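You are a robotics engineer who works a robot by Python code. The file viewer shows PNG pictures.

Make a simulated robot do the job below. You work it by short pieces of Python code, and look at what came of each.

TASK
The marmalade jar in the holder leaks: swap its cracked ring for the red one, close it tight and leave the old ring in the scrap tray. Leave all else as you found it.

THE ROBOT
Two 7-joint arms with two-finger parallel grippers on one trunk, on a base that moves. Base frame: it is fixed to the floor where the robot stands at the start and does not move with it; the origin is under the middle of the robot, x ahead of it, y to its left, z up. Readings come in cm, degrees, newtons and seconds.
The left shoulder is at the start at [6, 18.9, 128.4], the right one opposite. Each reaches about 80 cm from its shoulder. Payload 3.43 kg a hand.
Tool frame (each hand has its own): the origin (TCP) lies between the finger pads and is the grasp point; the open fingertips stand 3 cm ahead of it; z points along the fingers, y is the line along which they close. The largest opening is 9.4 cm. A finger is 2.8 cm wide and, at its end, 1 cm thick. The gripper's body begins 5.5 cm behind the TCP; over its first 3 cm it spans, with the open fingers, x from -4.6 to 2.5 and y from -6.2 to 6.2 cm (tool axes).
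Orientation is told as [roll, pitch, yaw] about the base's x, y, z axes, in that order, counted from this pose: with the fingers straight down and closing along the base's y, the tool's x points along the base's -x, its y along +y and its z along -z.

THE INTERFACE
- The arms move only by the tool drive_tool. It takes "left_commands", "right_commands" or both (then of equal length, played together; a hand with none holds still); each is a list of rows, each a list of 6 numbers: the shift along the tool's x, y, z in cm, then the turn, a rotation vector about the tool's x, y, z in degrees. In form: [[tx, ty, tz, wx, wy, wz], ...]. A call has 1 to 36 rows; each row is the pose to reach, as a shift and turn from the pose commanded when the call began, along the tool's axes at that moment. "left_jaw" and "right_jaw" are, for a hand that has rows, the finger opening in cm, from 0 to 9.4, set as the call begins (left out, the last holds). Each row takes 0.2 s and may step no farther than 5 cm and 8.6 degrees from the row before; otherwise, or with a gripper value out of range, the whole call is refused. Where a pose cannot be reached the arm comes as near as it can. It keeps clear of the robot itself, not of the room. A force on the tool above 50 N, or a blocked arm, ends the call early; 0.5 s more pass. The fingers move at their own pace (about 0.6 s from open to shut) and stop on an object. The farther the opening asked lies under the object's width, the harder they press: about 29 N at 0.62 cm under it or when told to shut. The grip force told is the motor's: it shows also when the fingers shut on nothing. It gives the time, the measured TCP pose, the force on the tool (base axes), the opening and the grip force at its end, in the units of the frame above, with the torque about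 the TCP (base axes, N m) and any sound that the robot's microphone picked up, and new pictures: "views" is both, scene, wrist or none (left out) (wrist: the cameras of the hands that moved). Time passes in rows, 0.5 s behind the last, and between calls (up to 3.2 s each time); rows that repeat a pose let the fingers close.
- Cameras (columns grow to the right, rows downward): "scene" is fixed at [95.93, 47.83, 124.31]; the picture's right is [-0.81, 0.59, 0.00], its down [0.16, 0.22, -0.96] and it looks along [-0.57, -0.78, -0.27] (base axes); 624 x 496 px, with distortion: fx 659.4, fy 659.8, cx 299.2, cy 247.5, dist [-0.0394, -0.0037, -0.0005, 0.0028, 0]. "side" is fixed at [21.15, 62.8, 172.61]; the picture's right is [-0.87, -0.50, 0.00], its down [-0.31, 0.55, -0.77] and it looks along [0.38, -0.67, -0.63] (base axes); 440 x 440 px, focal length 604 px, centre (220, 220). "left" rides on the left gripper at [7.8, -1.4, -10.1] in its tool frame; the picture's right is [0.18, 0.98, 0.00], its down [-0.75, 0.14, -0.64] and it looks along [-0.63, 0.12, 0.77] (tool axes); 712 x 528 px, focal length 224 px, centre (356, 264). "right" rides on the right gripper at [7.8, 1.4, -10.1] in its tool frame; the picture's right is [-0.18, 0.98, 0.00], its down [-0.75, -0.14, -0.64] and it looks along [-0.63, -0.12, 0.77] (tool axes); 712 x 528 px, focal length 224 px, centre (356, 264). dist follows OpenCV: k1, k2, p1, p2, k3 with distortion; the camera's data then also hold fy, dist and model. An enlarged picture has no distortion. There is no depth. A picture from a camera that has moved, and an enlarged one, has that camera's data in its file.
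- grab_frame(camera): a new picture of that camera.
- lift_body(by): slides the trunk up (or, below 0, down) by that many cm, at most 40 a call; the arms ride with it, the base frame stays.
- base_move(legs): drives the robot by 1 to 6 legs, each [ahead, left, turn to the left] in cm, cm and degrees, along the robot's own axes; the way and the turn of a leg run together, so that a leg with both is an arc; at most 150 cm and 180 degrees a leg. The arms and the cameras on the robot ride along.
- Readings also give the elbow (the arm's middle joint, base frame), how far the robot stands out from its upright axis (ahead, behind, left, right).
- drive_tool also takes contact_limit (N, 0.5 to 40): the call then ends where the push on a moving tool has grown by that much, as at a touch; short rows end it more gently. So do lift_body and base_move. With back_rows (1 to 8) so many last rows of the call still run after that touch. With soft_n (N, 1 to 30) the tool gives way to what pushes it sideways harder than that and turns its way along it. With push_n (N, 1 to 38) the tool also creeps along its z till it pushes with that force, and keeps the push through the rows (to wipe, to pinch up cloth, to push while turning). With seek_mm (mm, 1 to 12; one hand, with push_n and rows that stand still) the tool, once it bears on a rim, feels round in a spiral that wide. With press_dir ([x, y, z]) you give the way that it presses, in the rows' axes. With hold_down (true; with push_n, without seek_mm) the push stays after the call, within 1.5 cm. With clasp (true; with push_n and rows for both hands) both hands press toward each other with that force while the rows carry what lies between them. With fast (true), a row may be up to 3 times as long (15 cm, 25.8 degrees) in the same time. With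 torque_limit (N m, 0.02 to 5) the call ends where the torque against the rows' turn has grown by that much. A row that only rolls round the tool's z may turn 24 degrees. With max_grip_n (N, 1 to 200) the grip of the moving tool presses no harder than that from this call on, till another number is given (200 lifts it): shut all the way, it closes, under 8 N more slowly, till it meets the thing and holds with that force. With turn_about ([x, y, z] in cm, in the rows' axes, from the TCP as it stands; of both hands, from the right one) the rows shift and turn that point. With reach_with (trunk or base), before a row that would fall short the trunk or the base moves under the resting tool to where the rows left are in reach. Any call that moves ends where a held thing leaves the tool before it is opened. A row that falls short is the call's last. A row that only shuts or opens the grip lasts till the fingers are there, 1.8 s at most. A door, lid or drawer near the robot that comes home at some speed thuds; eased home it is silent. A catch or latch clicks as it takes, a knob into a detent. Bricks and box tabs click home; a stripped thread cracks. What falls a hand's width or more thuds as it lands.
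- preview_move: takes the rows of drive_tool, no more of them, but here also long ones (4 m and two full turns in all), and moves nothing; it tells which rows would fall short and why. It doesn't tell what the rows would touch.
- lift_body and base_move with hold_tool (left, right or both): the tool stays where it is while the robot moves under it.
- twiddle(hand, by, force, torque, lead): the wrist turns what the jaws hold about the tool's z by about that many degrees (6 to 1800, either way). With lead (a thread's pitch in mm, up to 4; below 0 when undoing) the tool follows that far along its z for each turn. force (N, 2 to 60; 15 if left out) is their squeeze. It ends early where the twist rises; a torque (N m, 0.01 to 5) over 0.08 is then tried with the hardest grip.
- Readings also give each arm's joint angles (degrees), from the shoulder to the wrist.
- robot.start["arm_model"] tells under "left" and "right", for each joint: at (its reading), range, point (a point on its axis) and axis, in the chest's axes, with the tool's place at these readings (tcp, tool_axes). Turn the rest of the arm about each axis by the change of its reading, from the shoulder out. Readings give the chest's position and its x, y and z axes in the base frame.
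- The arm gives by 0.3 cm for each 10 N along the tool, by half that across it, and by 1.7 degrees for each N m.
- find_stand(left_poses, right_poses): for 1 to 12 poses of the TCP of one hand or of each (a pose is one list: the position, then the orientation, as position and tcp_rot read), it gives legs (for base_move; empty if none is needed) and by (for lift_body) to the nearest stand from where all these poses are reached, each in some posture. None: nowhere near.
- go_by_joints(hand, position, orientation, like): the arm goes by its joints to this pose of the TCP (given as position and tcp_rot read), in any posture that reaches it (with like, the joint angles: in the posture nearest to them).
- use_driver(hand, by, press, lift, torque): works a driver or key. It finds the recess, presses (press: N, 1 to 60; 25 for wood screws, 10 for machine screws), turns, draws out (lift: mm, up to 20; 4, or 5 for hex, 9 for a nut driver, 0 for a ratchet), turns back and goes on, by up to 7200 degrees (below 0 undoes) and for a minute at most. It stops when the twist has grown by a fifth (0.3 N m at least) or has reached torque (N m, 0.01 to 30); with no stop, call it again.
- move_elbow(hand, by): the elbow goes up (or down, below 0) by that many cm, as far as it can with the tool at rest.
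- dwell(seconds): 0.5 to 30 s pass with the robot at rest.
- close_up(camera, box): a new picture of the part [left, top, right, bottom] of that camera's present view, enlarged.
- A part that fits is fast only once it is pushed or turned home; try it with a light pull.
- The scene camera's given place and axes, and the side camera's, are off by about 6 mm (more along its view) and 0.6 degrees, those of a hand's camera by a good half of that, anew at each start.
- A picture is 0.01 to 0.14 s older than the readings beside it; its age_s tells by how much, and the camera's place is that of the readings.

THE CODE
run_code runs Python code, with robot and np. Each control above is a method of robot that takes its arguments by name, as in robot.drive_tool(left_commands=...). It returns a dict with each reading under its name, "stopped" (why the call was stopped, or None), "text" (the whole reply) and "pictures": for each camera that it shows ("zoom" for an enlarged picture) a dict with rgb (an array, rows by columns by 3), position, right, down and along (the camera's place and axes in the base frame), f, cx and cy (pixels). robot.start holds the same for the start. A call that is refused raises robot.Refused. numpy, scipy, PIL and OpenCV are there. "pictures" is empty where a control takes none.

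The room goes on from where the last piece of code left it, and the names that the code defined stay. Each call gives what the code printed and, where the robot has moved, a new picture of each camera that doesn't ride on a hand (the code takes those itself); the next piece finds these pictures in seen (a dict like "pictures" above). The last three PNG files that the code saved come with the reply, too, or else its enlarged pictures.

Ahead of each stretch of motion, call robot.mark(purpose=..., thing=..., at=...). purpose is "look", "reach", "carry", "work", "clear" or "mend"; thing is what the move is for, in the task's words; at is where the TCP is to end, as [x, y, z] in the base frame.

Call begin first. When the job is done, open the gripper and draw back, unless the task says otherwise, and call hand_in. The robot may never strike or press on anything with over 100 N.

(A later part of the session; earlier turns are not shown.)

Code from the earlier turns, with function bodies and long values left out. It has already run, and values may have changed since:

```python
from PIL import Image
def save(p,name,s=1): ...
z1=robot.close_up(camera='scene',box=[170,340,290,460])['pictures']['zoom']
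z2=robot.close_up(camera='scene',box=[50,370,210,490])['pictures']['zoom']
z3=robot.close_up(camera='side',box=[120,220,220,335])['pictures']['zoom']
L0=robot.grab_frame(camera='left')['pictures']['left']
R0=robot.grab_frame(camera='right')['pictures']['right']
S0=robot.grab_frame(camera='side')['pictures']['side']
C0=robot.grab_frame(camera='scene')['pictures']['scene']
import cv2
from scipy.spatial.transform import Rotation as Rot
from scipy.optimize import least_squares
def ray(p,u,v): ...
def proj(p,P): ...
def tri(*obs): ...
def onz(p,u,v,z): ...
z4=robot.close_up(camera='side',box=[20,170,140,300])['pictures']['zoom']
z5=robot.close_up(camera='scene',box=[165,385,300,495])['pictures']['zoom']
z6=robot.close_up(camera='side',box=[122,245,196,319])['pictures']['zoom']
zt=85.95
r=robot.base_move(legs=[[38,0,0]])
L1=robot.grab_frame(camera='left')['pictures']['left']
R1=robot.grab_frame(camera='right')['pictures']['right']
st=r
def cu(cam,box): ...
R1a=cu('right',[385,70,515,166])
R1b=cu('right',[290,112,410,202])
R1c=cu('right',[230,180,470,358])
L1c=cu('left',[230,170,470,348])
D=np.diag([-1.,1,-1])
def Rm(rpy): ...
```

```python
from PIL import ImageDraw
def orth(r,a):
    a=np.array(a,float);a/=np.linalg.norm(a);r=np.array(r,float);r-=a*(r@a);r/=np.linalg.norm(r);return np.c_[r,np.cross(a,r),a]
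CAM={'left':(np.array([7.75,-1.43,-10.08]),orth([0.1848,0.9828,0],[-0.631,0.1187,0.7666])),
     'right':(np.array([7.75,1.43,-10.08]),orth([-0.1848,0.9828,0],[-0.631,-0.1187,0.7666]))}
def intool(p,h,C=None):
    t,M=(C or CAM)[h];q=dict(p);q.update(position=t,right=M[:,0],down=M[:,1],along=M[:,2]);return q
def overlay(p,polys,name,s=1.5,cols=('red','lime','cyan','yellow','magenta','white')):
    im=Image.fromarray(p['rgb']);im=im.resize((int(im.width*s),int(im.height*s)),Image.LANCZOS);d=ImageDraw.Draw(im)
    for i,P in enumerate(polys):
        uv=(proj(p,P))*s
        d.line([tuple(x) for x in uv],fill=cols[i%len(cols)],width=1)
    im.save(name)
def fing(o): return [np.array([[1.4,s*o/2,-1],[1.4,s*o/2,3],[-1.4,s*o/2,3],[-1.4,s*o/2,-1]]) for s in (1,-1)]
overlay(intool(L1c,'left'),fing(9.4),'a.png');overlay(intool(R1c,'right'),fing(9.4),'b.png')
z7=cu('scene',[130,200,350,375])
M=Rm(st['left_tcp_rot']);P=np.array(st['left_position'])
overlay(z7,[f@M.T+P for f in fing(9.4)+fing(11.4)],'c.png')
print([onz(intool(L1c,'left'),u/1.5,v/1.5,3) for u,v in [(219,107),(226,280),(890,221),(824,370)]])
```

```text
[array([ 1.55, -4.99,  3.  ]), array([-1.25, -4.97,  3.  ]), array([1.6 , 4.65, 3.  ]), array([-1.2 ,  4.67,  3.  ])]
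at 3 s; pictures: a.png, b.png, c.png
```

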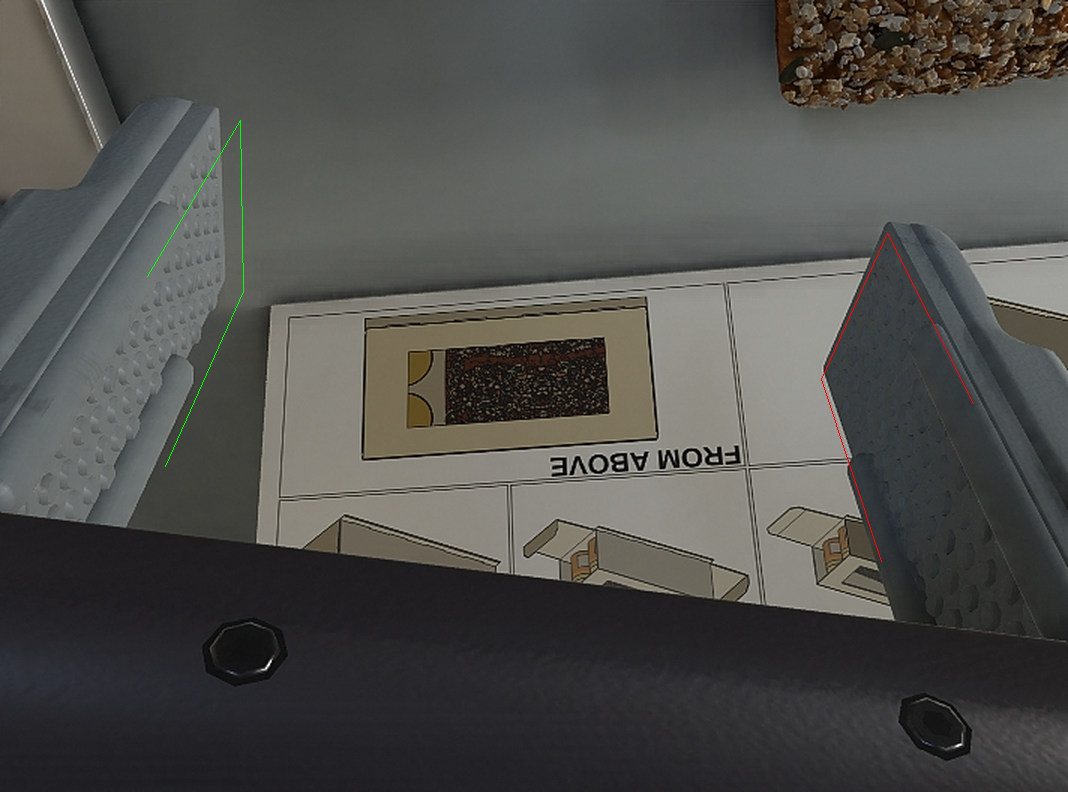

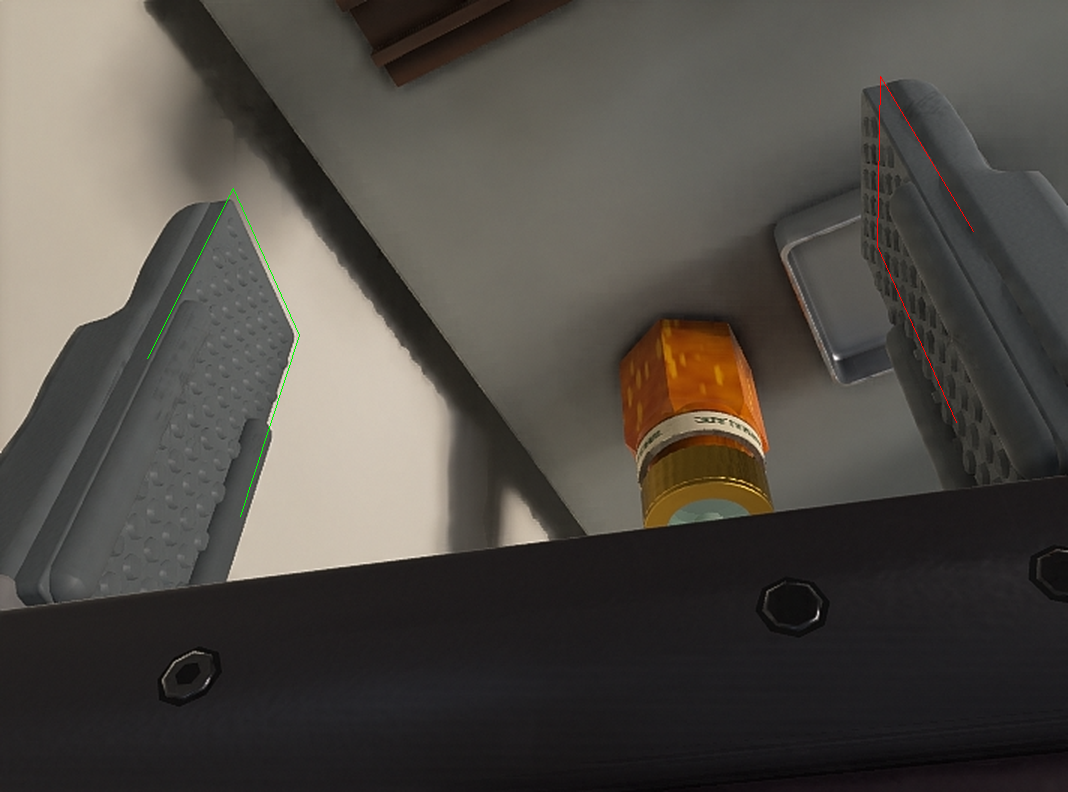

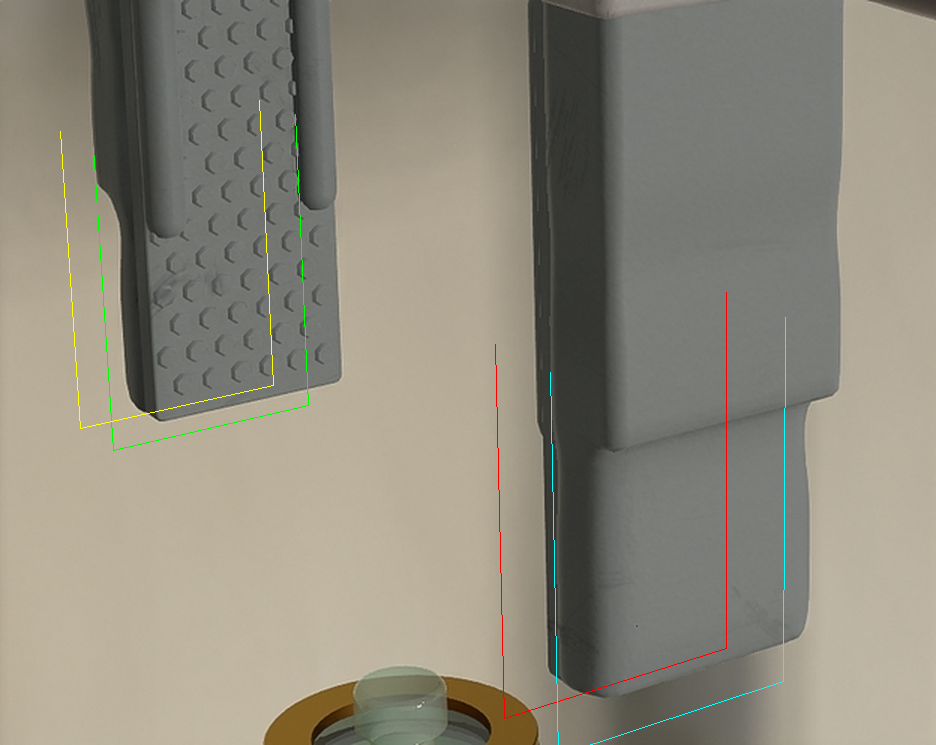

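```python
CMD={'left':[np.array([81.05,20.95,114.52]),0.0],'right':[np.array([70.58,-13.42,116.52]),0.05]}
LOG=[]
def prof(n,a=0.25):
    t=np.arange(1,n+1)/n;v=1/(1-a)
    return np.where(t<a,v*t*t/(2*a),np.where(t>1-a,1-v*(1-t)**2/(2*a),v*(t-a/2)))
def path(h,pts,yaw=None,n=None,step=2.5,rstep=8.3,blend=3.0,a=0.25,yspan=(0,1)):
    P0,y0=CMD[h];yaw=y0 if yaw is None else yaw
    W=[P0]+[np.array(p,float) for p in pts];Q=[W[0]]
    for i in range(1,len(W)-1):
        d0=W[i]-W[i-1];d1=W[i+1]-W[i];l0=np.linalg.norm(d0);l1=np.linalg.norm(d1)
        b0=min(blend,l0*0.5);b1=min(blend,l1*0.5)
        A=W[i]-d0/l0*b0;B=W[i]+d1/l1*b1
        Q+=[(1-t)**2*A+2*t*(1-t)*W[i]+t*t*B for t in np.linspace(0,1,12)]
    Q.append(W[-1]);Q=np.array(Q);s=np.r_[0,np.cumsum(np.linalg.norm(np.diff(Q,axis=0),axis=1)+1e-9)]
    if n is None: n=int(np.ceil(max(s[-1]/step,abs(yaw-y0)/rstep/(yspan[1]-yspan[0]),1.5)/(1-a)))
    f=prof(n,a)
    return [(np.array([np.interp(k*s[-1],s,Q[:,j]) for j in range(3)]),y0+(yaw-y0)*np.clip((k-yspan[0])/(yspan[1]-yspan[0]),0,1)) for k in f]
def rows(h,poses):
    P0,y0=CMD[h];M=Rm([0,0,y0])
    return [[float(x) for x in M.T@(P-P0)]+[0.,0.,float(-(y-y0))] for P,y in poses]
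def show(r,hs=('left','right')):
    print('t',r['time'],'stopped:',r['stopped'])
    for h in hs: print(h,r[h+'_position'],r[h+'_tcp_rot'],'F',r[h+'_ft_force'],'M',r[h+'_moment'],'open',r[h+'_opening'],'grip',r[h+'_grasp_force'],'J',r[h+'_joint angles'],'cmd',CMD[h][0].round(2),round(CMD[h][1],1))
    known=('time','left_','right_','trunk','robot x','stands','chest')
    for l in r['text'].split('\n'):
        if not l.startswith(known) or 'mean' in l: print('  >',l)
def go(left=None,right=None,**kw):
    global st
    a={}
    if left is not None:a['left_commands']=rows('left',left)
    if right is not None:a['right_commands']=rows('right',right)
    r=robot.drive_tool(**a,**kw);st=r
    hs=[h for h,p in (('left',left),('right',right)) if p is not None]
    for h,p in (('left',left),('right',right)):
        if p is None: continue
        if r['stopped'] is None and not any(k in kw for k in('push_n','soft_n')): CMD[h]=[p[-1][0].copy(),p[-1][1]]
        else: sync(h,r)
    LOG.append((r,{h:(CMD[h][0].copy(),CMD[h][1]) for h in CMD}))
    show(r,hs);return r
def sync(h,r):
    J=r[h+'_joint angles'];yj=(J[0]+J[6])*(1 if h=='left' else -1)
    y=r[h+'_tcp_rot'][2];y+=360*round((yj-y)/360)
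    CMD[h]=[np.array(r[h+'_position'],float),y]
pl=path('left',[[69.5,0.1,104]],yaw=-195,a=0.15)
pr=path('right',[[69.5,-19.5,116.5]],n=8);pr+= [pr[-1]]*(len(pl)-8)
print(len(pl))
print(robot.preview_move(left_commands=rows('left',pl),right_commands=rows('right',pr))['text'])
```

```text
28
every row is in reach
at 3 s; pictures: scene, side
```

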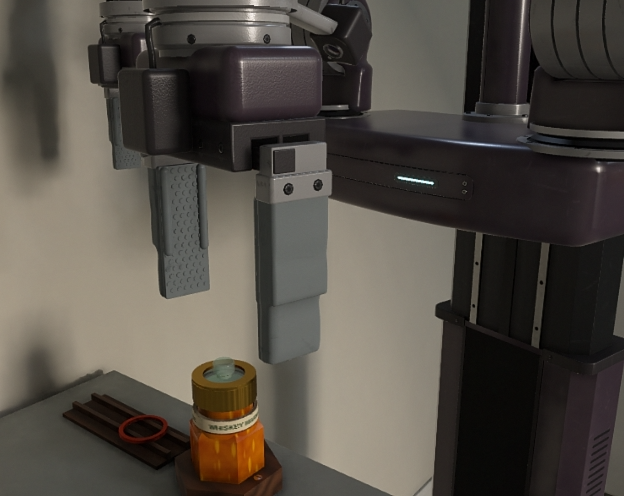

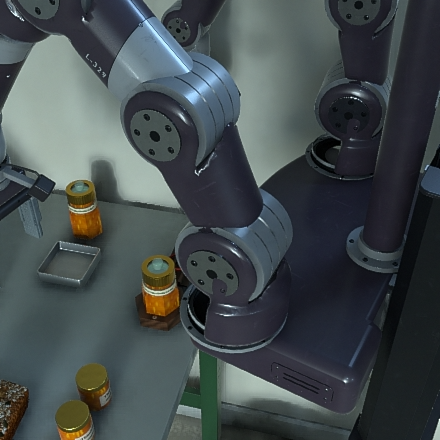

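```python
st1=st
robot.mark(purpose='reach',thing="the marmalade jar's screw band",at=[69.5,0.1,104])
st2=go(left=pl,right=pr,left_jaw=8.0,right_jaw=4.5)
L2=robot.grab_frame(camera='left')['pictures']['left'];R2=robot.grab_frame(camera='right')['pictures']['right']
def cuat(cam,P,w):
    p=robot.grab_frame(camera=cam)['pictures'][cam];H,W=p['rgb'].shape[:2]
    u,v=proj(p,np.array(P,float))[0];h=w*H/W
    u=np.clip(u,w/2,W-w/2);v=np.clip(v,h/2,H-h/2)
    return cu(cam,[u-w/2,v-h/2,u+w/2,v+h/2])
L2a=cuat('left',[69.5,0,97.5],220)
R2a=cuat('right',[69.5,0,93],150);R2b=cuat('right',[73.5,-14,86],130)
z8=cuat('scene',[69.6,0.3,99],170)
save(L2a,'a.png',1.5);save(R2a,'b.png',1.5);save(z8,'c.png',1.5)
```

```text
t 9.9 stopped: None
left [69.28, 0.03, 104.26] [-0.3, -0.2, 165.2] F [-0.5, -0.5, 0.2] M [-0.01, 0.03, -0.03] open 8.01 grip 0.0 J [-36.9, 26.0, 24.5, 115.5, -0.4, 14.2, -157.5] cmd [6.95e+01 1.00e-01 1.04e+02] -195.0
right [69.48, -19.54, 116.68] [0.0, 0.2, 0.1] F [0.5, -0.1, 0.5] M [0.0, -0.01, -0.01] open 4.52 grip 0.1 J [1.3, 0.4, 16.7, 131.6, -0.1, 31.4, -1.2] cmd [ 69.5 -19.5 116.5] 0.0
  > left joints allow a turn about the tool's z of: [10.0, -330.0]
  > right joints allow a turn about the tool's z of: [170.0, -170.0]
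at 10 s; pictures: scene, side, a.png, b.png, c.png
```

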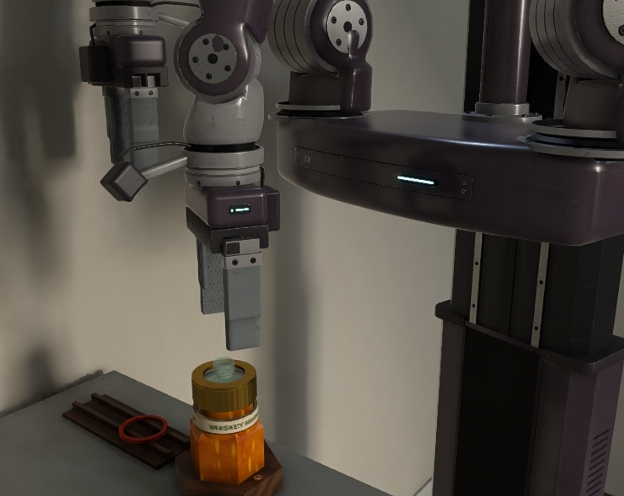

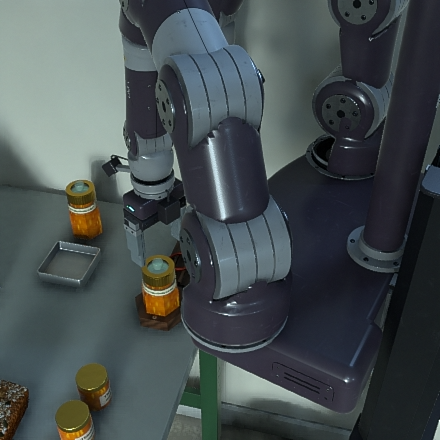

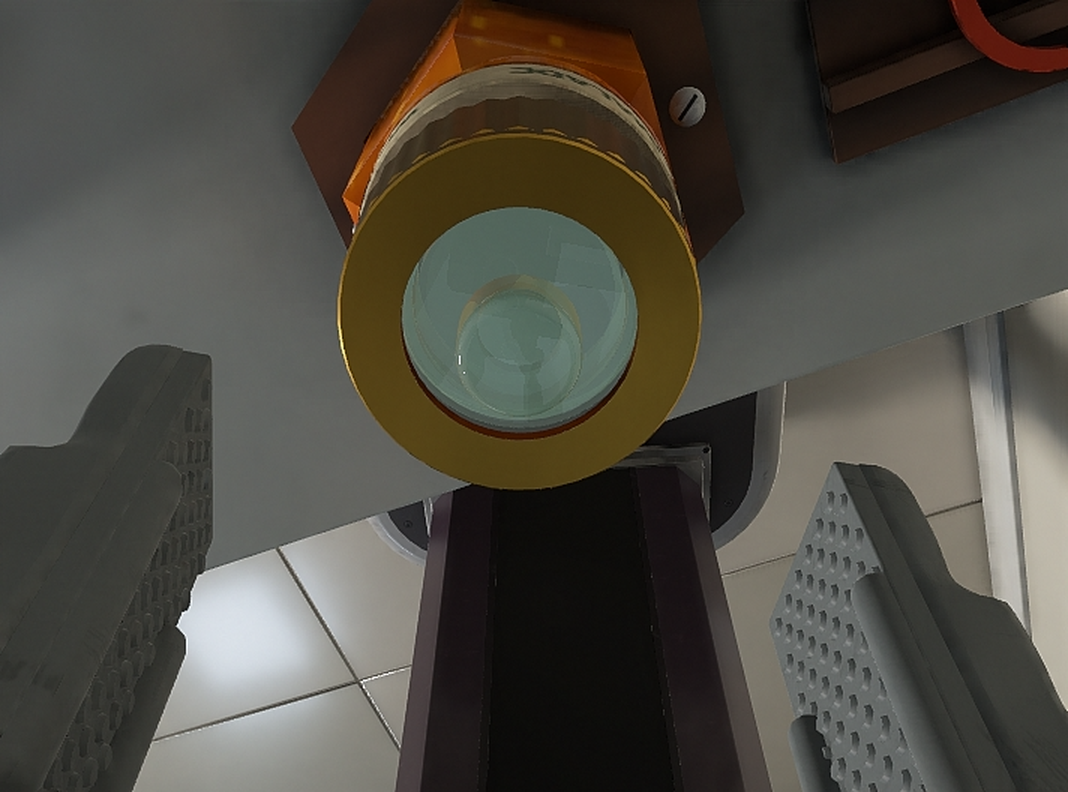

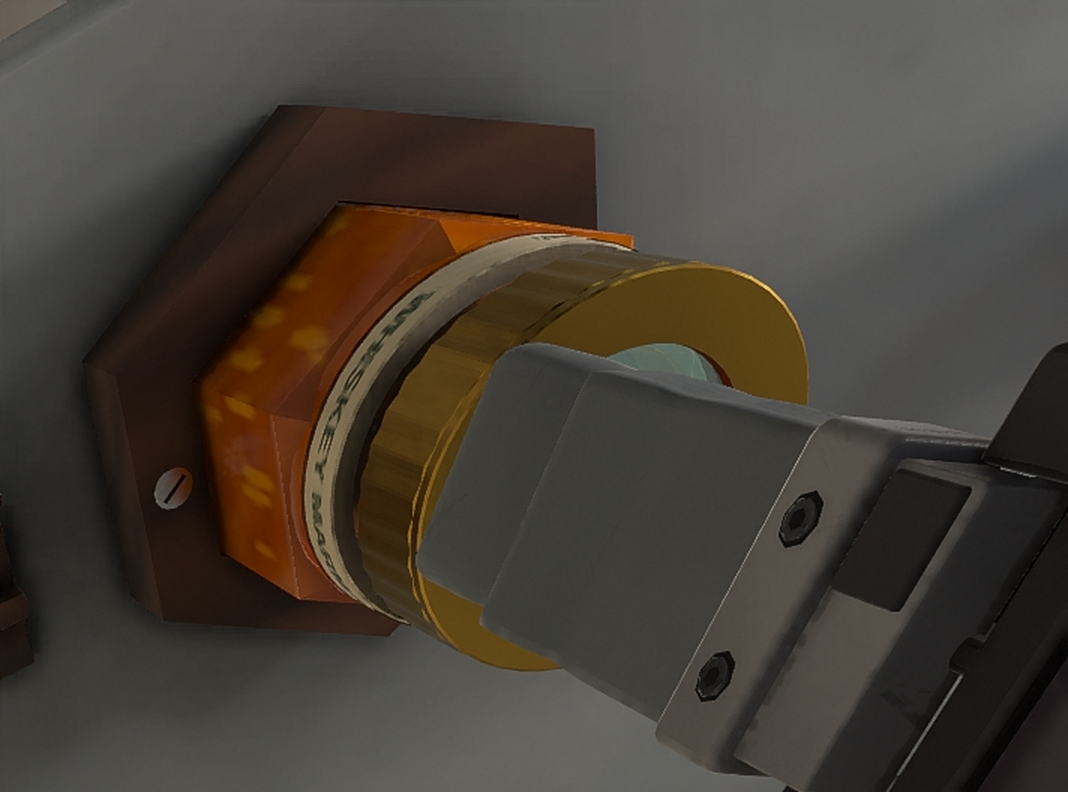

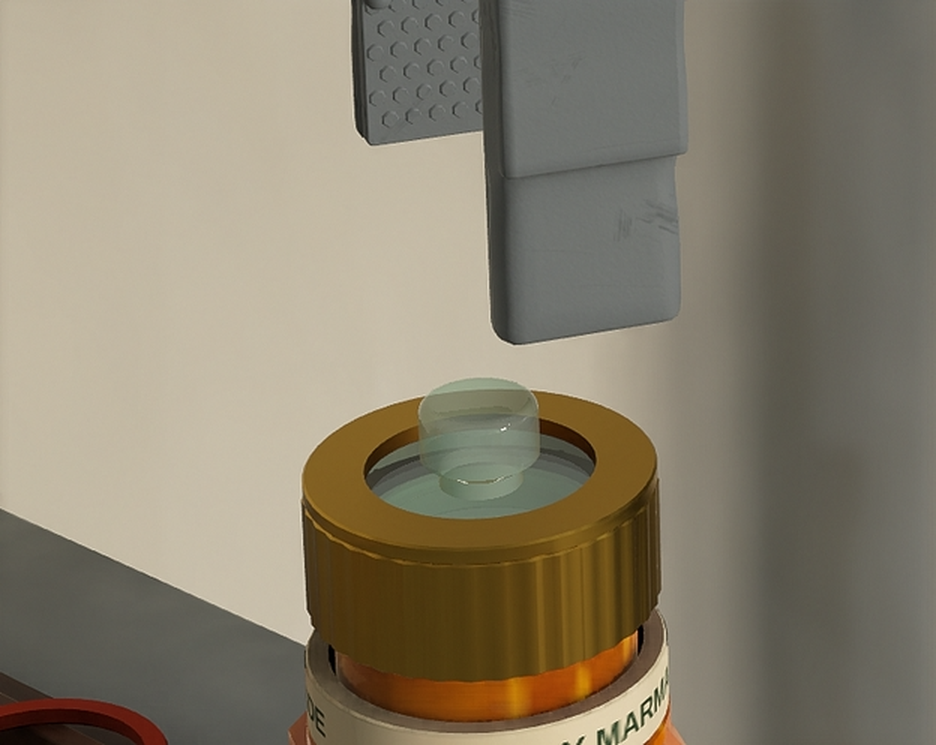

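```python
from scipy.ndimage import map_coordinates,gaussian_filter
np.set_printoptions(suppress=True,precision=3,linewidth=150)
def camM(p): return orth(p['right'],p['along'])
def toolpose(p,h):
    t,M=CAM[h];Rt=camM(p)@M.T;return np.array(p['position'])-Rt@t,Rt
def rpy(R): return Rot.from_matrix(R@D).as_euler('xyz',degrees=True)
Lx=robot.grab_frame(camera='left');print(Lx['text']);Lx=Lx['pictures']['left']
for n in 'L0 L1 L1a L1c L2 L2a Lx'.split(): P,R=toolpose(globals()[n],'left');print(n,P,rpy(R))
for n in 'R0 R1 R1a R1b R2 R2a R2b'.split(): P,R=toolpose(globals()[n],'right');print(n,P,rpy(R))
save(R2b,'a.png',1.5);save(L2,'b.png',1.5)
R2c=cu('right',[260,190,440,323]);save(R2c,'c.png',1.5)
```

```text
taken
L0 [ 42.87   20.985 114.472] [ 0.019  0.064 -0.06 ]
L1 [ 80.961  20.968 114.487] [0.036 0.105 0.01 ]
L1a [ 80.961  20.968 114.487] [0.036 0.105 0.01 ]
L1c [ 80.961  20.968 114.487] [0.036 0.105 0.01 ]
L2 [ 69.445   0.126 104.105] [ -0.15   -0.141 165.152]
L2a [ 69.445   0.126 104.105] [ -0.15   -0.141 165.152]
Lx [ 69.445   0.126 104.105] [ -0.15   -0.141 165.152]
R0 [ 32.376 -13.377 116.557] [-0.025  0.099  0.131]
R1 [ 70.64  -13.531 116.597] [-0.004  0.168 -0.003]
R1a [ 70.64  -13.531 116.597] [-0.004  0.168 -0.003]
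R1b [ 70.64  -13.531 116.597] [-0.004  0.168 -0.003]
R2 [ 69.421 -19.575 116.611] [-0.044  0.222  0.018]
R2a [ 69.421 -19.575 116.611] [-0.044  0.222  0.018]
R2b [ 69.421 -19.575 116.611] [-0.044  0.222  0.018]
at 10 s; pictures: a.png, b.png, c.png
```

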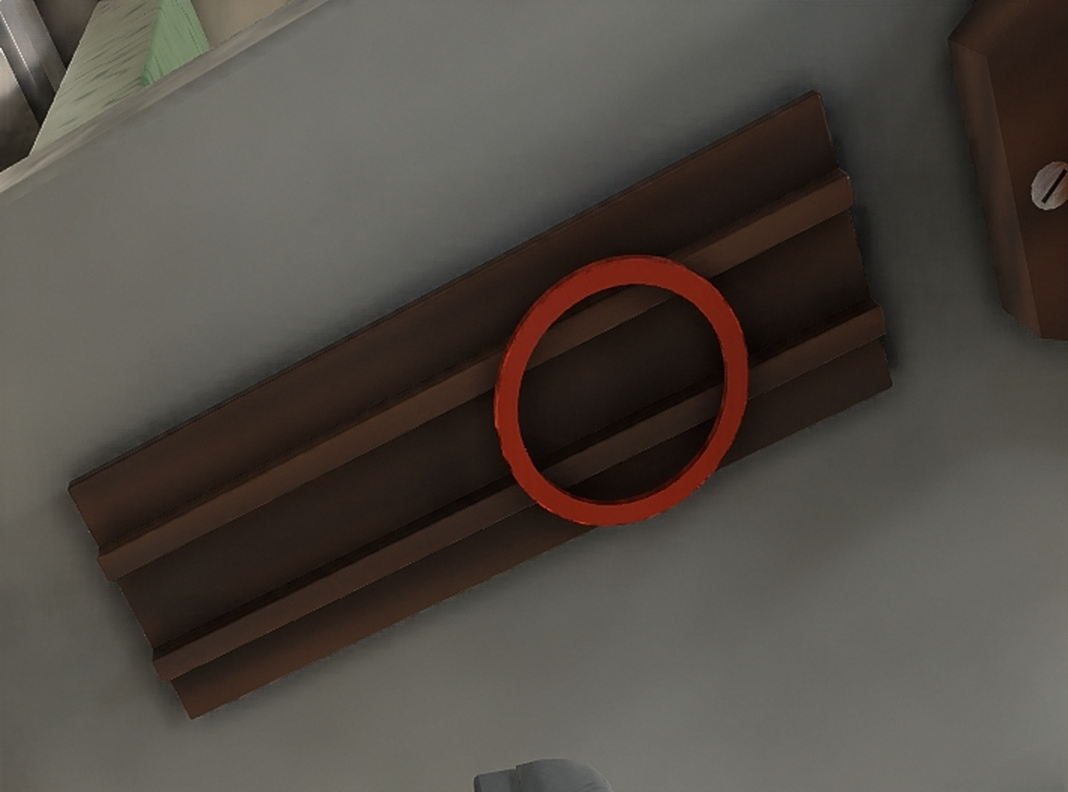

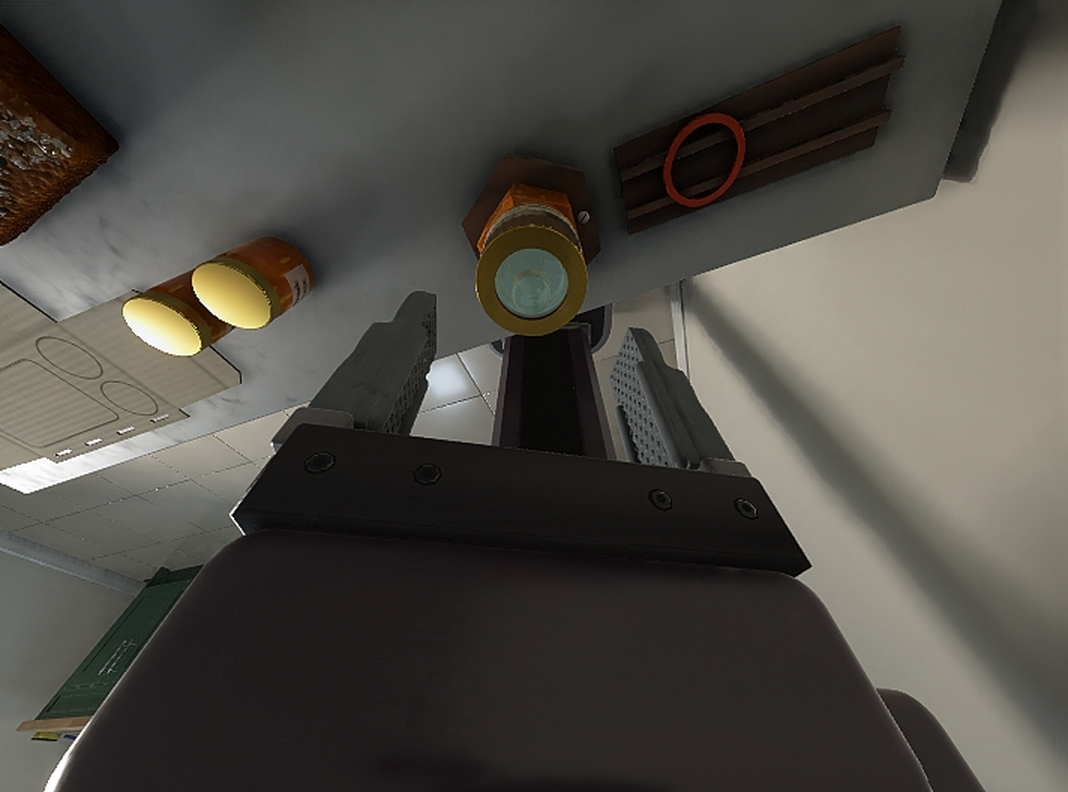

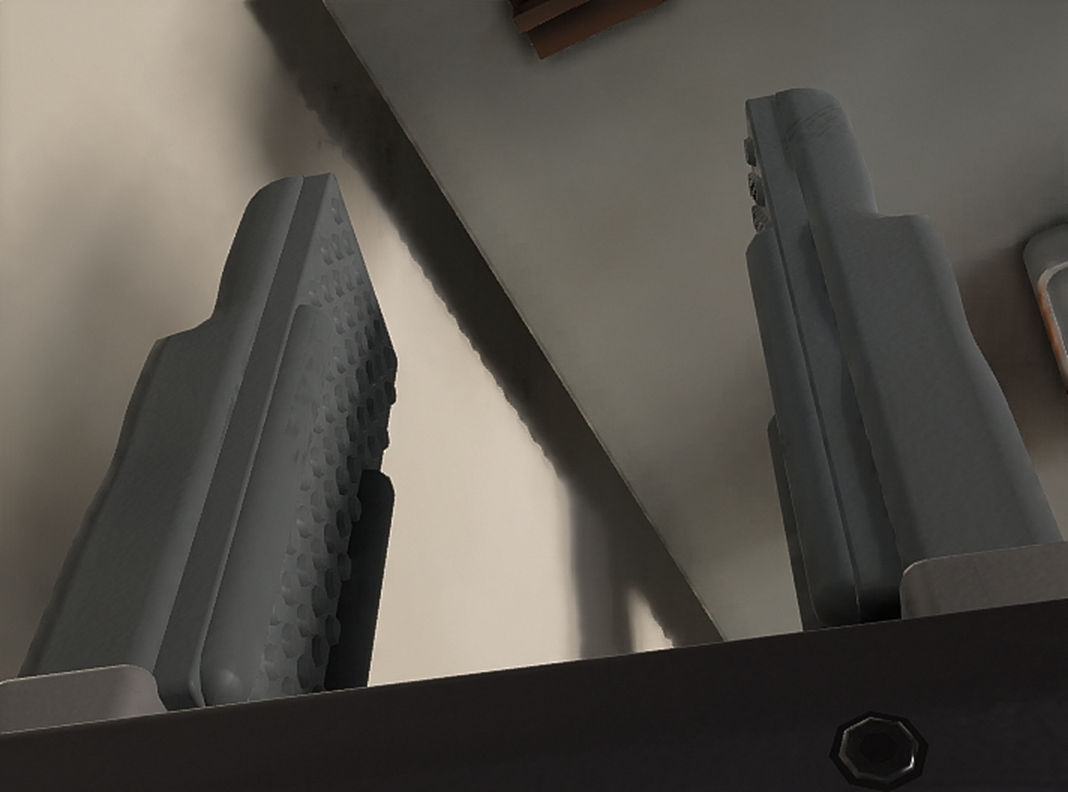

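```python
z8s=z8
# picture registry: name -> (pic, camera, station, scale)
PIC=dict(L1c=(L1c,'left','l1',1.5),L1=(L1,'left','l1',1.5),L2=(L2,'left','l2',1.5),L2a=(L2a,'left','l2',1.5),
 R1=(R1,'right','r1',1.5),R1a=(R1a,'right','r1',1.5),R1b=(R1b,'right','r1',1.5),R1c=(R1c,'right','r1',1.5),
 R2a=(R2a,'right','r2',1.5),R2b=(R2b,'right','r2',1.5),R2c=(R2c,'right','r2',1.5),
 z1=(z1,'scene',None,1),z2=(z2,'scene',None,1),z5=(z5,'scene',None,1.5),z7=(z7,'scene',None,1.5),z8=(z8,'scene',None,1.5),z6=(z6,'side',None,2),z3=(z3,'side',None,1))
STA=dict(l1=toolpose(L1,'left'),l2=toolpose(L2,'left'),r1=toolpose(R1,'right'),r2=toolpose(R2,'right'))
FO=[('L1c','l1',9.4,1,-1,219,107),('L1c','l1',9.4,-1,-1,226,280),('L1c','l1',9.4,1,1,890,221),('L1c','l1',9.4,-1,1,824,370),
('L2a','l2',8,1,-1,210,354),('L2a','l2',8,-1,-1,213,538),('L2a','l2',8,1,1,836,461),('L2a','l2',8,-1,1,770,624),
('R1c','r1',9.4,1,-1,230,199),('R1c','r1',9.4,-1,-1,294,337),('R1c','r1',9.4,1,1,863,89),('R1c','r1',9.4,-1,1,863,257),
('R2c','r2',4.5,1,-1,332,172),('R2c','r2',4.5,-1,-1,397,362),('R2c','r2',4.5,1,1,747,99),
('z7','l1',9.4,1,-1,342,381),('z7','l1',9.4,-1,-1,157,422),('z8','l2',8,1,1,367,146)]
SO=[('L1c',0,-1,245,651),('L1c',0,1,935,727),('R1c',0,-1,189,676),('R1c',0,1,793,607),('L1',1,-1,320,462),('L1',1,1,746,509),('R1',1,-1,334,506),('R1',1,1,705,464)]
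PO={'s2':[('R1a',256,531),('R2a',173,488),('L2a',687,106)],'s1':[('z5',638,620),('z6',387,858)],
'A':[('R1a',388,89),('R2a',323,107),('z6',790,750)],'B':[('R1a',702,114),('R2a',594,128),('L2a',292,127),('z5',802,552)],
'C':[('R1a',176,401),('R2a',114,376),('L2a',745,212),('z6',712,505)],'D':[('R1a',261,684),('R2a',163,621),('z5',82,491)],
'k1':[('R1b',871,97),('R2b',820,94),('L2a',837,163),('z6',778,487)],'k2':[('R1b',980,413),('R2b',891,385),('z2',418,386)],
'k3':[('R1b',265,770),('R2b',192,719),('z2',53,184),('z3',270,34),('L2',901,27)],'k4':[('R1b',110,523),('R2b',69,489),('z2',217,110),('L2',873,143)],
'tc':[('z2',252,17),('L2',934,196),('R1',388,233)]}
for k,v in PO.items(): print(k,tri(*[(PIC[n][0],u/PIC[n][3],w/PIC[n][3]) for n,u,w in v]),[onz(PIC[n][0],u/PIC[n][3],w/PIC[n][3],88)[:2] for n,u,w in v] if k in 'ABCD' else '')
```

```text
s2 (array([71.34, -3.88, 86.4 ]), [0.2, 0.07, 0.27]) 
s1 (array([68.59,  4.09, 88.25]), [0.12, 0.12]) 
A (array([65.1 , -1.94, 87.06]), [0.05, 0.01, 0.04]) [array([65.09, -2.16]), array([65.01, -2.32]), array([64.58, -1.24])]
B (array([67.57,  4.23, 86.84]), [1.34, 1.33, 4.06, 2.14]) [array([66.37,  2.91]), array([66.28,  2.77]), array([71.73,  5.17]), array([65.75,  4.02])]
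C (array([68.9 , -5.47, 87.2 ]), [0.13, 0.15, 0.47, 0.25]) [array([68.79, -5.74]), array([68.7 , -5.87]), array([69.21, -4.87]), array([68.53, -5.15])]
D (array([73.51, -4.14, 87.67]), [0.36, 0.33, 0.68]) [array([73.77, -4.32]), array([73.68, -4.46]), array([73.18, -3.25])]
k1 (array([69.28, -7.98, 85.22]), [0.14, 0.08, 0.43, 0.25]) 
k2 (array([74.45, -6.47, 85.8 ]), [0.37, 0.32, 0.68]) 
k3 (array([ 79.11, -22.12,  85.81]), [0.25, 0.29, 0.79, 0.16, 0.62]) 
k4 (array([ 73.55, -23.76,  85.55]), [0.26, 0.28, 0.83, 0.65]) 
tc (array([ 69.81, -30.21,  85.15]), [0.67, 0.6, 0.26])
at 10 s; pictures: none, as the robot has not moved
```

```python
PO['B']=[o for o in PO['B'] if o[0]!='L2a'];PO['F']=[('L2a',292,127),('z5',543,738)]
def inner_edge(p,seed,tol=14):
    im=cv2.GaussianBlur(p['rgb'],(3,3),0.8).astype(float);c=im[seed[1]-2:seed[1]+3,seed[0]-2:seed[0]+3].mean((0,1))
    m=(np.linalg.norm(im-c,axis=2)<tol).astype(np.uint8)
    n,lab=cv2.connectedComponents(m);m=(lab==lab[seed[1],seed[0]]).astype(np.uint8)
    cs,hi=cv2.findContours(m,cv2.RETR_CCOMP,cv2.CHAIN_APPROX_NONE)
    cs=sorted(cs,key=cv2.contourArea)[::-1]
    return [c[:,0,:]+0.5 for c in cs[:2]]
def circ(c,r,n=90,a0=0,a1=360):
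    a=np.radians(np.linspace(a0,a1,n));return np.c_[c[0]+r*np.cos(a),c[1]+r*np.sin(a),np.full(n,c[2])]
def snap(p,uv,w=4,mn=2.0):
    im=np.stack([gaussian_filter(p['rgb'][:,:,k].astype(float),0.9) for k in range(3)])
    t=np.gradient(uv,axis=0);nn=np.c_[t[:,1],-t[:,0]];nn/=np.linalg.norm(nn,axis=1)[:,None]
    s=np.arange(-w,w+.01,.25);out=[];H,W=im.shape[1:]
    for q,d in zip(uv,nn):
        if not(w+1<q[0]<W-w-1 and w+1<q[1]<H-w-1): continue
        x=q[None]+s[:,None]*d
        v=np.stack([map_coordinates(im[k],[x[:,1]-.5,x[:,0]-.5],order=1) for k in range(3)])
        g=gaussian_filter(np.linalg.norm(np.gradient(v,axis=1),axis=0)*4,2);i=g.argmax()
        if g[i]>mn and 0<i<len(s)-1: out.append(x[i])
    return np.array(out)
def ell(pts,n=80):
    (x,y),(a,b),th=cv2.fitEllipse(np.array(pts,np.float32));t=np.linspace(0,2*np.pi,n);th=np.radians(th)
    return np.c_[x+a/2*np.cos(t)*np.cos(th)-b/2*np.sin(t)*np.sin(th),y+a/2*np.cos(t)*np.sin(th)+b/2*np.sin(t)*np.cos(th)]
CO={'hole':[]}
init={'L2a':[(402,315),(520,207),(638,318),(520,440),(437,238),(604,404),(437,404)],
'R1a':[(517,575),(692,363),(800,470),(612,672),(565,430),(750,600)],
'z8':[(363,472),(596,458),(480,519),(405,508),(555,502),(410,428),(545,420)],
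'z6':[(299,262),(557,240),(430,343),(340,322),(520,310),(345,180),(505,175)]}
tiles=[]
for n,pts in init.items():
    p,_,_,s=PIC[n];e=snap(p,ell(np.array(pts)/s),w=2.5);CO['hole'].append((n,e))
    im=p['rgb'].copy()
    for q in e: im[int(q[1]),int(q[0])]=(255,0,255)
    c=e.mean(0).astype(int);tiles.append(cv2.resize(im[max(c[1]-120,0):c[1]+120,c[0]-120:c[0]+120],(480,480),interpolation=cv2.INTER_NEAREST))
Image.fromarray(np.vstack([np.hstack(tiles[:2]),np.hstack(tiles[2:])])).save('a.png')
X={}
for c in ('left','right','scene','side'): X['cam_'+c]=np.zeros(6)
for s in STA: X['sta_'+s]=np.zeros(6)
X['fing']=np.array([1.4,0.05,3.0]);X['scr']=np.array([1.5,-6,2.3,4.5])
for k,v in PO.items(): X['p_'+k]=tri(*[(PIC[n][0],u/PIC[n][3],w/PIC[n][3]) for n,u,w in v])[0]
X['c_hole']=np.array([69.6,0,97,1.9])
rv=lambda v:Rot.from_rotvec(np.radians(v)).as_matrix()
def stapose(s,X):
    P,R=STA[s];d=X['sta_'+s];return P+d[:3],rv(d[3:])@R
def camtool(h,X):
    t,M=CAM[h];d=X['cam_'+h];return t+d[:3],rv(d[3:])@M
def setp(p,t,M):
    q=dict(p);q.update(position=t,right=M[:,0],down=M[:,1],along=M[:,2]);return q
def cal(p,c,s=None,XX=None):
    XX=XX or X
    if c in('scene','side'):
        d=XX['cam_'+c];return setp(p,p['position']+d[:3],rv(d[3:])@camM(p))
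    t,M=camtool(c,XX)
    if s=='tool': return setp(p,t,M)
    P,R=stapose(s,XX) if s else toolpose(p,c)
    return setp(p,P+R@t,R@M)
def plane(q,e,z):
    d=q['along']+((e[:,0]-q['cx'])/q['f'])[:,None]*q['right']+((e[:,1]-q['cy'])/q['f'])[:,None]*q['down']
    return q['position']+d*((z-q['position'][2])/d[:,2])[:,None]
def BA(verbose=True):
    keys=list(X);sz=np.cumsum([0]+[len(X[k]) for k in keys])
    un=lambda x:{k:x[sz[i]:sz[i+1]] for i,k in enumerate(keys)}
    def res(x,rep=False):
        Y=un(x);Q={n:cal(p,c,s,Y) for n,(p,c,s,_) in PIC.items()};out=[]
        def e(q,P,u,v,s): return (proj(q,P)[0]-np.array([u,v])/s)/q['f']*((P-q['position'])@q['along'])
        for k in keys:
            if k.startswith('cam_'): out.append((k,Y[k]/(np.array([.2]*3+[.3]*3) if k[4:] in CAM else np.array([.5]*3+[.5]*3))))
            if k.startswith('sta_'): out.append((k,Y[k]/np.array([.05]*3+[.05]*3)))
        out.append(('fing',(Y['fing']-[1.4,.05,3])/[.05,.07,.04]))
        w,g,z=Y['fing']
        for n,s,o,sx,sy,u,v in FO:
            P,R=stapose(s,Y);out.append(('f'+n,e(Q[n],P+R@np.array([sx*w,sy*(o/2+g),z]),u,v,PIC[n][3])/.025))
        for n,i,sy,u,v in SO:
            P,R=stapose(PIC[n][2],Y);a=Y['scr'];out.append(('s'+n,e(Q[n],P+R@np.array([a[0],sy*a[2+i],a[1]]),u,v,PIC[n][3])/.025))
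        for k,ob in PO.items():
            for n,u,v in ob: out.append((k+n,e(Q[n],Y['p_'+k],u,v,PIC[n][3])/(.15 if Q[n]['f']<300 else .05)))
        for k,ob in CO.items():
            c=Y['c_'+k]
            for n,ed in ob: out.append((k+n,(np.linalg.norm(plane(Q[n],ed,c[2])[:,:2]-c[:2],axis=1)-c[3])/.07))
        if rep: return out
        return np.concatenate([o[1] for o in out])
    s=least_squares(res,np.concatenate([X[k] for k in keys]),loss='soft_l1',f_scale=2)
    X.update(un(s.x));sd=un(np.sqrt(np.diag(np.linalg.inv(s.jac.T@s.jac))))
    if verbose:
        for k in keys: print(k,X[k],'+-',sd[k].round(2))
        print([(n,round(float(np.sqrt((v**2).mean())),1)) for n,v in res(s.x,True) if np.sqrt((v**2).mean())>1])
BA()
```

```text
cam_left [-0.214  0.212  0.026  0.037  0.067  0.237] +- [0.05 0.03 0.06 0.11 0.12 0.11]
cam_right [ 0.405  0.198 -0.454 -0.105 -0.128 -0.051] +- [0.05 0.04 0.07 0.12 0.11 0.11]
cam_scene [ 0.893  1.007  0.148 -0.022 -0.104  0.271] +- [0.16 0.2  0.15 0.12 0.13 0.13]
cam_side [ 0.237 -0.225 -0.248  0.157  0.209  0.097] +- [0.32 0.28 0.35 0.16 0.21 0.19]
sta_l1 [ 0.022 -0.016  0.013 -0.002 -0.002  0.001] +- [0.05 0.05 0.05 0.05 0.05 0.05]
sta_l2 [-0.057 -0.038 -0.006 -0.013  0.008  0.009] +- [0.04 0.05 0.04 0.05 0.05 0.05]
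sta_r1 [-0.004  0.061 -0.004  0.026  0.009  0.004] +- [0.04 0.04 0.04 0.05 0.05 0.05]
sta_r2 [ 0.023 -0.006 -0.002 -0.    -0.009 -0.012] +- [0.04 0.04 0.04 0.05 0.05 0.05]
fing [1.389 0.109 3.01 ] +- [0.01 0.02 0.04]
scr [ 2.437 -6.409  2.173  3.955] +- [0.08 0.08 0.04 0.06]
p_s2 [71.048 -3.742 87.159] +- [0.06 0.06 0.15]
p_s1 [68.938  3.749 87.232] +- [0.07 0.09 0.12]
p_A [64.835 -1.448 87.022] +- [0.06 0.06 0.12]
p_B [66.145  3.757 87.186] +- [0.06 0.07 0.11]
p_C [68.655 -5.174 87.211] +- [0.05 0.06 0.11]
p_D [73.799 -3.7   87.177] +- [0.06 0.07 0.11]
p_k1 [69.044 -7.689 85.224] +- [0.06 0.06 0.12]
p_k2 [74.769 -6.079 85.246] +- [0.06 0.07 0.12]
p_k3 [ 79.356 -22.229  85.17 ] +- [0.08 0.09 0.14]
p_k4 [ 73.662 -23.874  85.113] +- [0.07 0.09 0.14]
p_tc [ 69.939 -30.736  84.529] +- [0.1  0.2  0.19]
p_F [71.32   5.169 87.204] +- [0.06 0.08 0.12]
c_hole [70.004  0.024 96.729  1.952] +- [0.04 0.05 0.07 0.01]
[('cam_right', 1.3), ('cam_scene', 1.1), ('fR1c', 3.1)]
at 10 s; pictures: a.png
```

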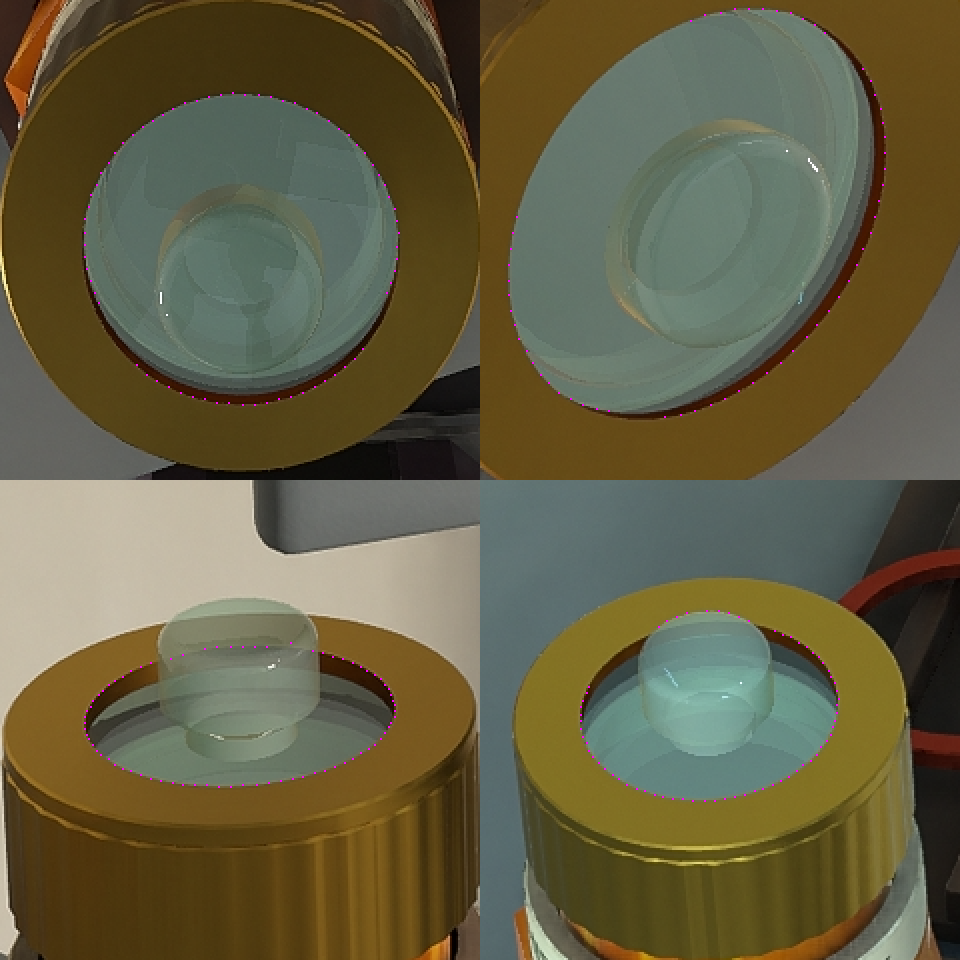

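```python
FO=[f for f in FO if f[:5]!=('R1c','r1',9.4,-1,1)];BA(False);print(X['c_hole'],X['cam_right'],X['fing'])
J=X['c_hole'][:2].copy()
def zat(q,u,v,c,r,far=False):
    o,d=ray(q,u,v);a=d[:2]@d[:2];w=o[:2]-c;b=w@d[:2];disc=b*b-a*(w@w-r*r);t=(-b+(1 if far else -1)*np.sqrt(max(disc,0)))/a;return round(o[2]+t*d[2],2)
def rat(q,u,v,c):
    o,d=ray(q,u,v);t=-(o[:2]-c)@d[:2]/(d[:2]@d[:2]);P=o+t*d;return round(np.linalg.norm(P[:2]-c),3),round(P[2],2)
q=cal(z1,'scene')
print('band r',rat(q,156,200,J),rat(q,424,190,J),'neck',rat(q,183,285,J),rat(q,408,270,J),'collar',rat(q,158,290,J),rat(q,429,280,J),'knob',rat(q,242,100,J),rat(q,333,100,J))
print('band bottom',zat(q,293,298,J,3.03),'collar top',zat(q,293,337,J,3.1),'knob top',zat(q,287,70,J,0.95,True),'knob bottom',zat(q,288,147,J,1.0),'lid top',zat(q,289,162,J,0.68))
```

```text
[70.025  0.035 96.746  1.952] [ 0.414  0.2   -0.469 -0.143 -0.171  0.004] [1.385 0.112 3.011]
band r (np.float64(3.006), np.float64(95.43)) (np.float64(3.014), np.float64(95.27)) neck (np.float64(2.501), np.float64(93.23)) (np.float64(2.609), np.float64(93.25)) collar (np.float64(3.065), np.float64(93.18)) (np.float64(3.084), np.float64(92.98)) knob (np.float64(1.001), np.float64(97.69)) (np.float64(1.021), np.float64(97.56))
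band bottom 94.38 collar top 93.48 knob top 97.9 knob bottom 96.96 lid top 96.43
at 10 s; pictures: none, as the robot has not moved
```

```python
T=[70.07,0.03,97.6]
robot.mark(purpose='reach',thing="the marmalade jar's screw band",at=T)
go(left=path('left',[T],step=1.6))
def hold(h,n=1): return [(CMD[h][0].copy(),CMD[h][1])]*n
st3=go(left=hold('left',3),left_jaw=0)
L3a=cuat('left',[70,0,96.7],220);z9=cuat('scene',[69.6,0.3,97],150)
print(toolpose(L3a,'left')[0],rpy(toolpose(L3a,'left')[1]))
def fitc(q,c,r,w=5,free_r=False,a0=0,a1=360,n=90,it=2):
    c=np.array(c,float)
    for k in range(it):
        e=snap(q,proj(q,circ(c,r,n,a0,a1)),w=w if k==0 else 2.5)
        if free_r:
            s=least_squares(lambda x:np.linalg.norm(plane(q,e,c[2])[:,:2]-x[:2],axis=1)-x[2],[c[0],c[1],r],loss='cauchy',f_scale=.02);c[:2]=s.x[:2];r=s.x[2]
        else:
            s=least_squares(lambda x:np.linalg.norm(plane(q,e,x[2])[:,:2]-x[:2],axis=1)-r,c,loss='cauchy',f_scale=.02);c=s.x
    return c,r,float(np.median(abs(s.fun))),e
q=cal(L3a,'left');c,_,res,e=fitc(q,X['c_hole'][:3],1.952);P,R=toolpose(L3a,'left');print(c,res,'in tool',R.T@(c-P))
overlay(q,[circ(c,1.952)],'a.png');save(z9,'b.png',1.5)
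```

```text
t 11.5 stopped: None
left [70.09, -0.08, 97.71] [-0.3, -0.3, 165.2] F [0.3, 0.1, -0.7] M [0.01, 0.0, 0.01] open 8.01 grip 0.0 J [-36.4, 36.7, 28.2, 108.5, -0.8, 7.0, -157.6] cmd [70.07  0.03 97.6 ] -195.0
  > left joints allow a turn about the tool's z of: [10.0, -330.0]
t 12.6 stopped: None
left [69.95, 0.07, 97.73] [0.0, -0.2, 165.1] F [-1.2, -0.5, 0.2] M [-0.06, -0.04, -0.02] open 5.82 grip 29.0 J [-36.3, 36.5, 28.2, 108.7, 0.2, 6.7, -158.8] cmd [70.07  0.03 97.6 ] -195.0
  > left_mean force: [-0.44, 0.3, -0.39]
  > right_mean force: [0.21, -0.06, 0.1]
  > left joints allow a turn about the tool's z of: [10.0, -330.0]
[70.061  0.037 97.79 ] [ -0.03   -0.08  165.046]
[70.095  0.041 96.832] 0.0038591313944631445 in tool [ 0.033 -0.012  0.958]
at 13 s; pictures: scene, side, a.png, b.png
```

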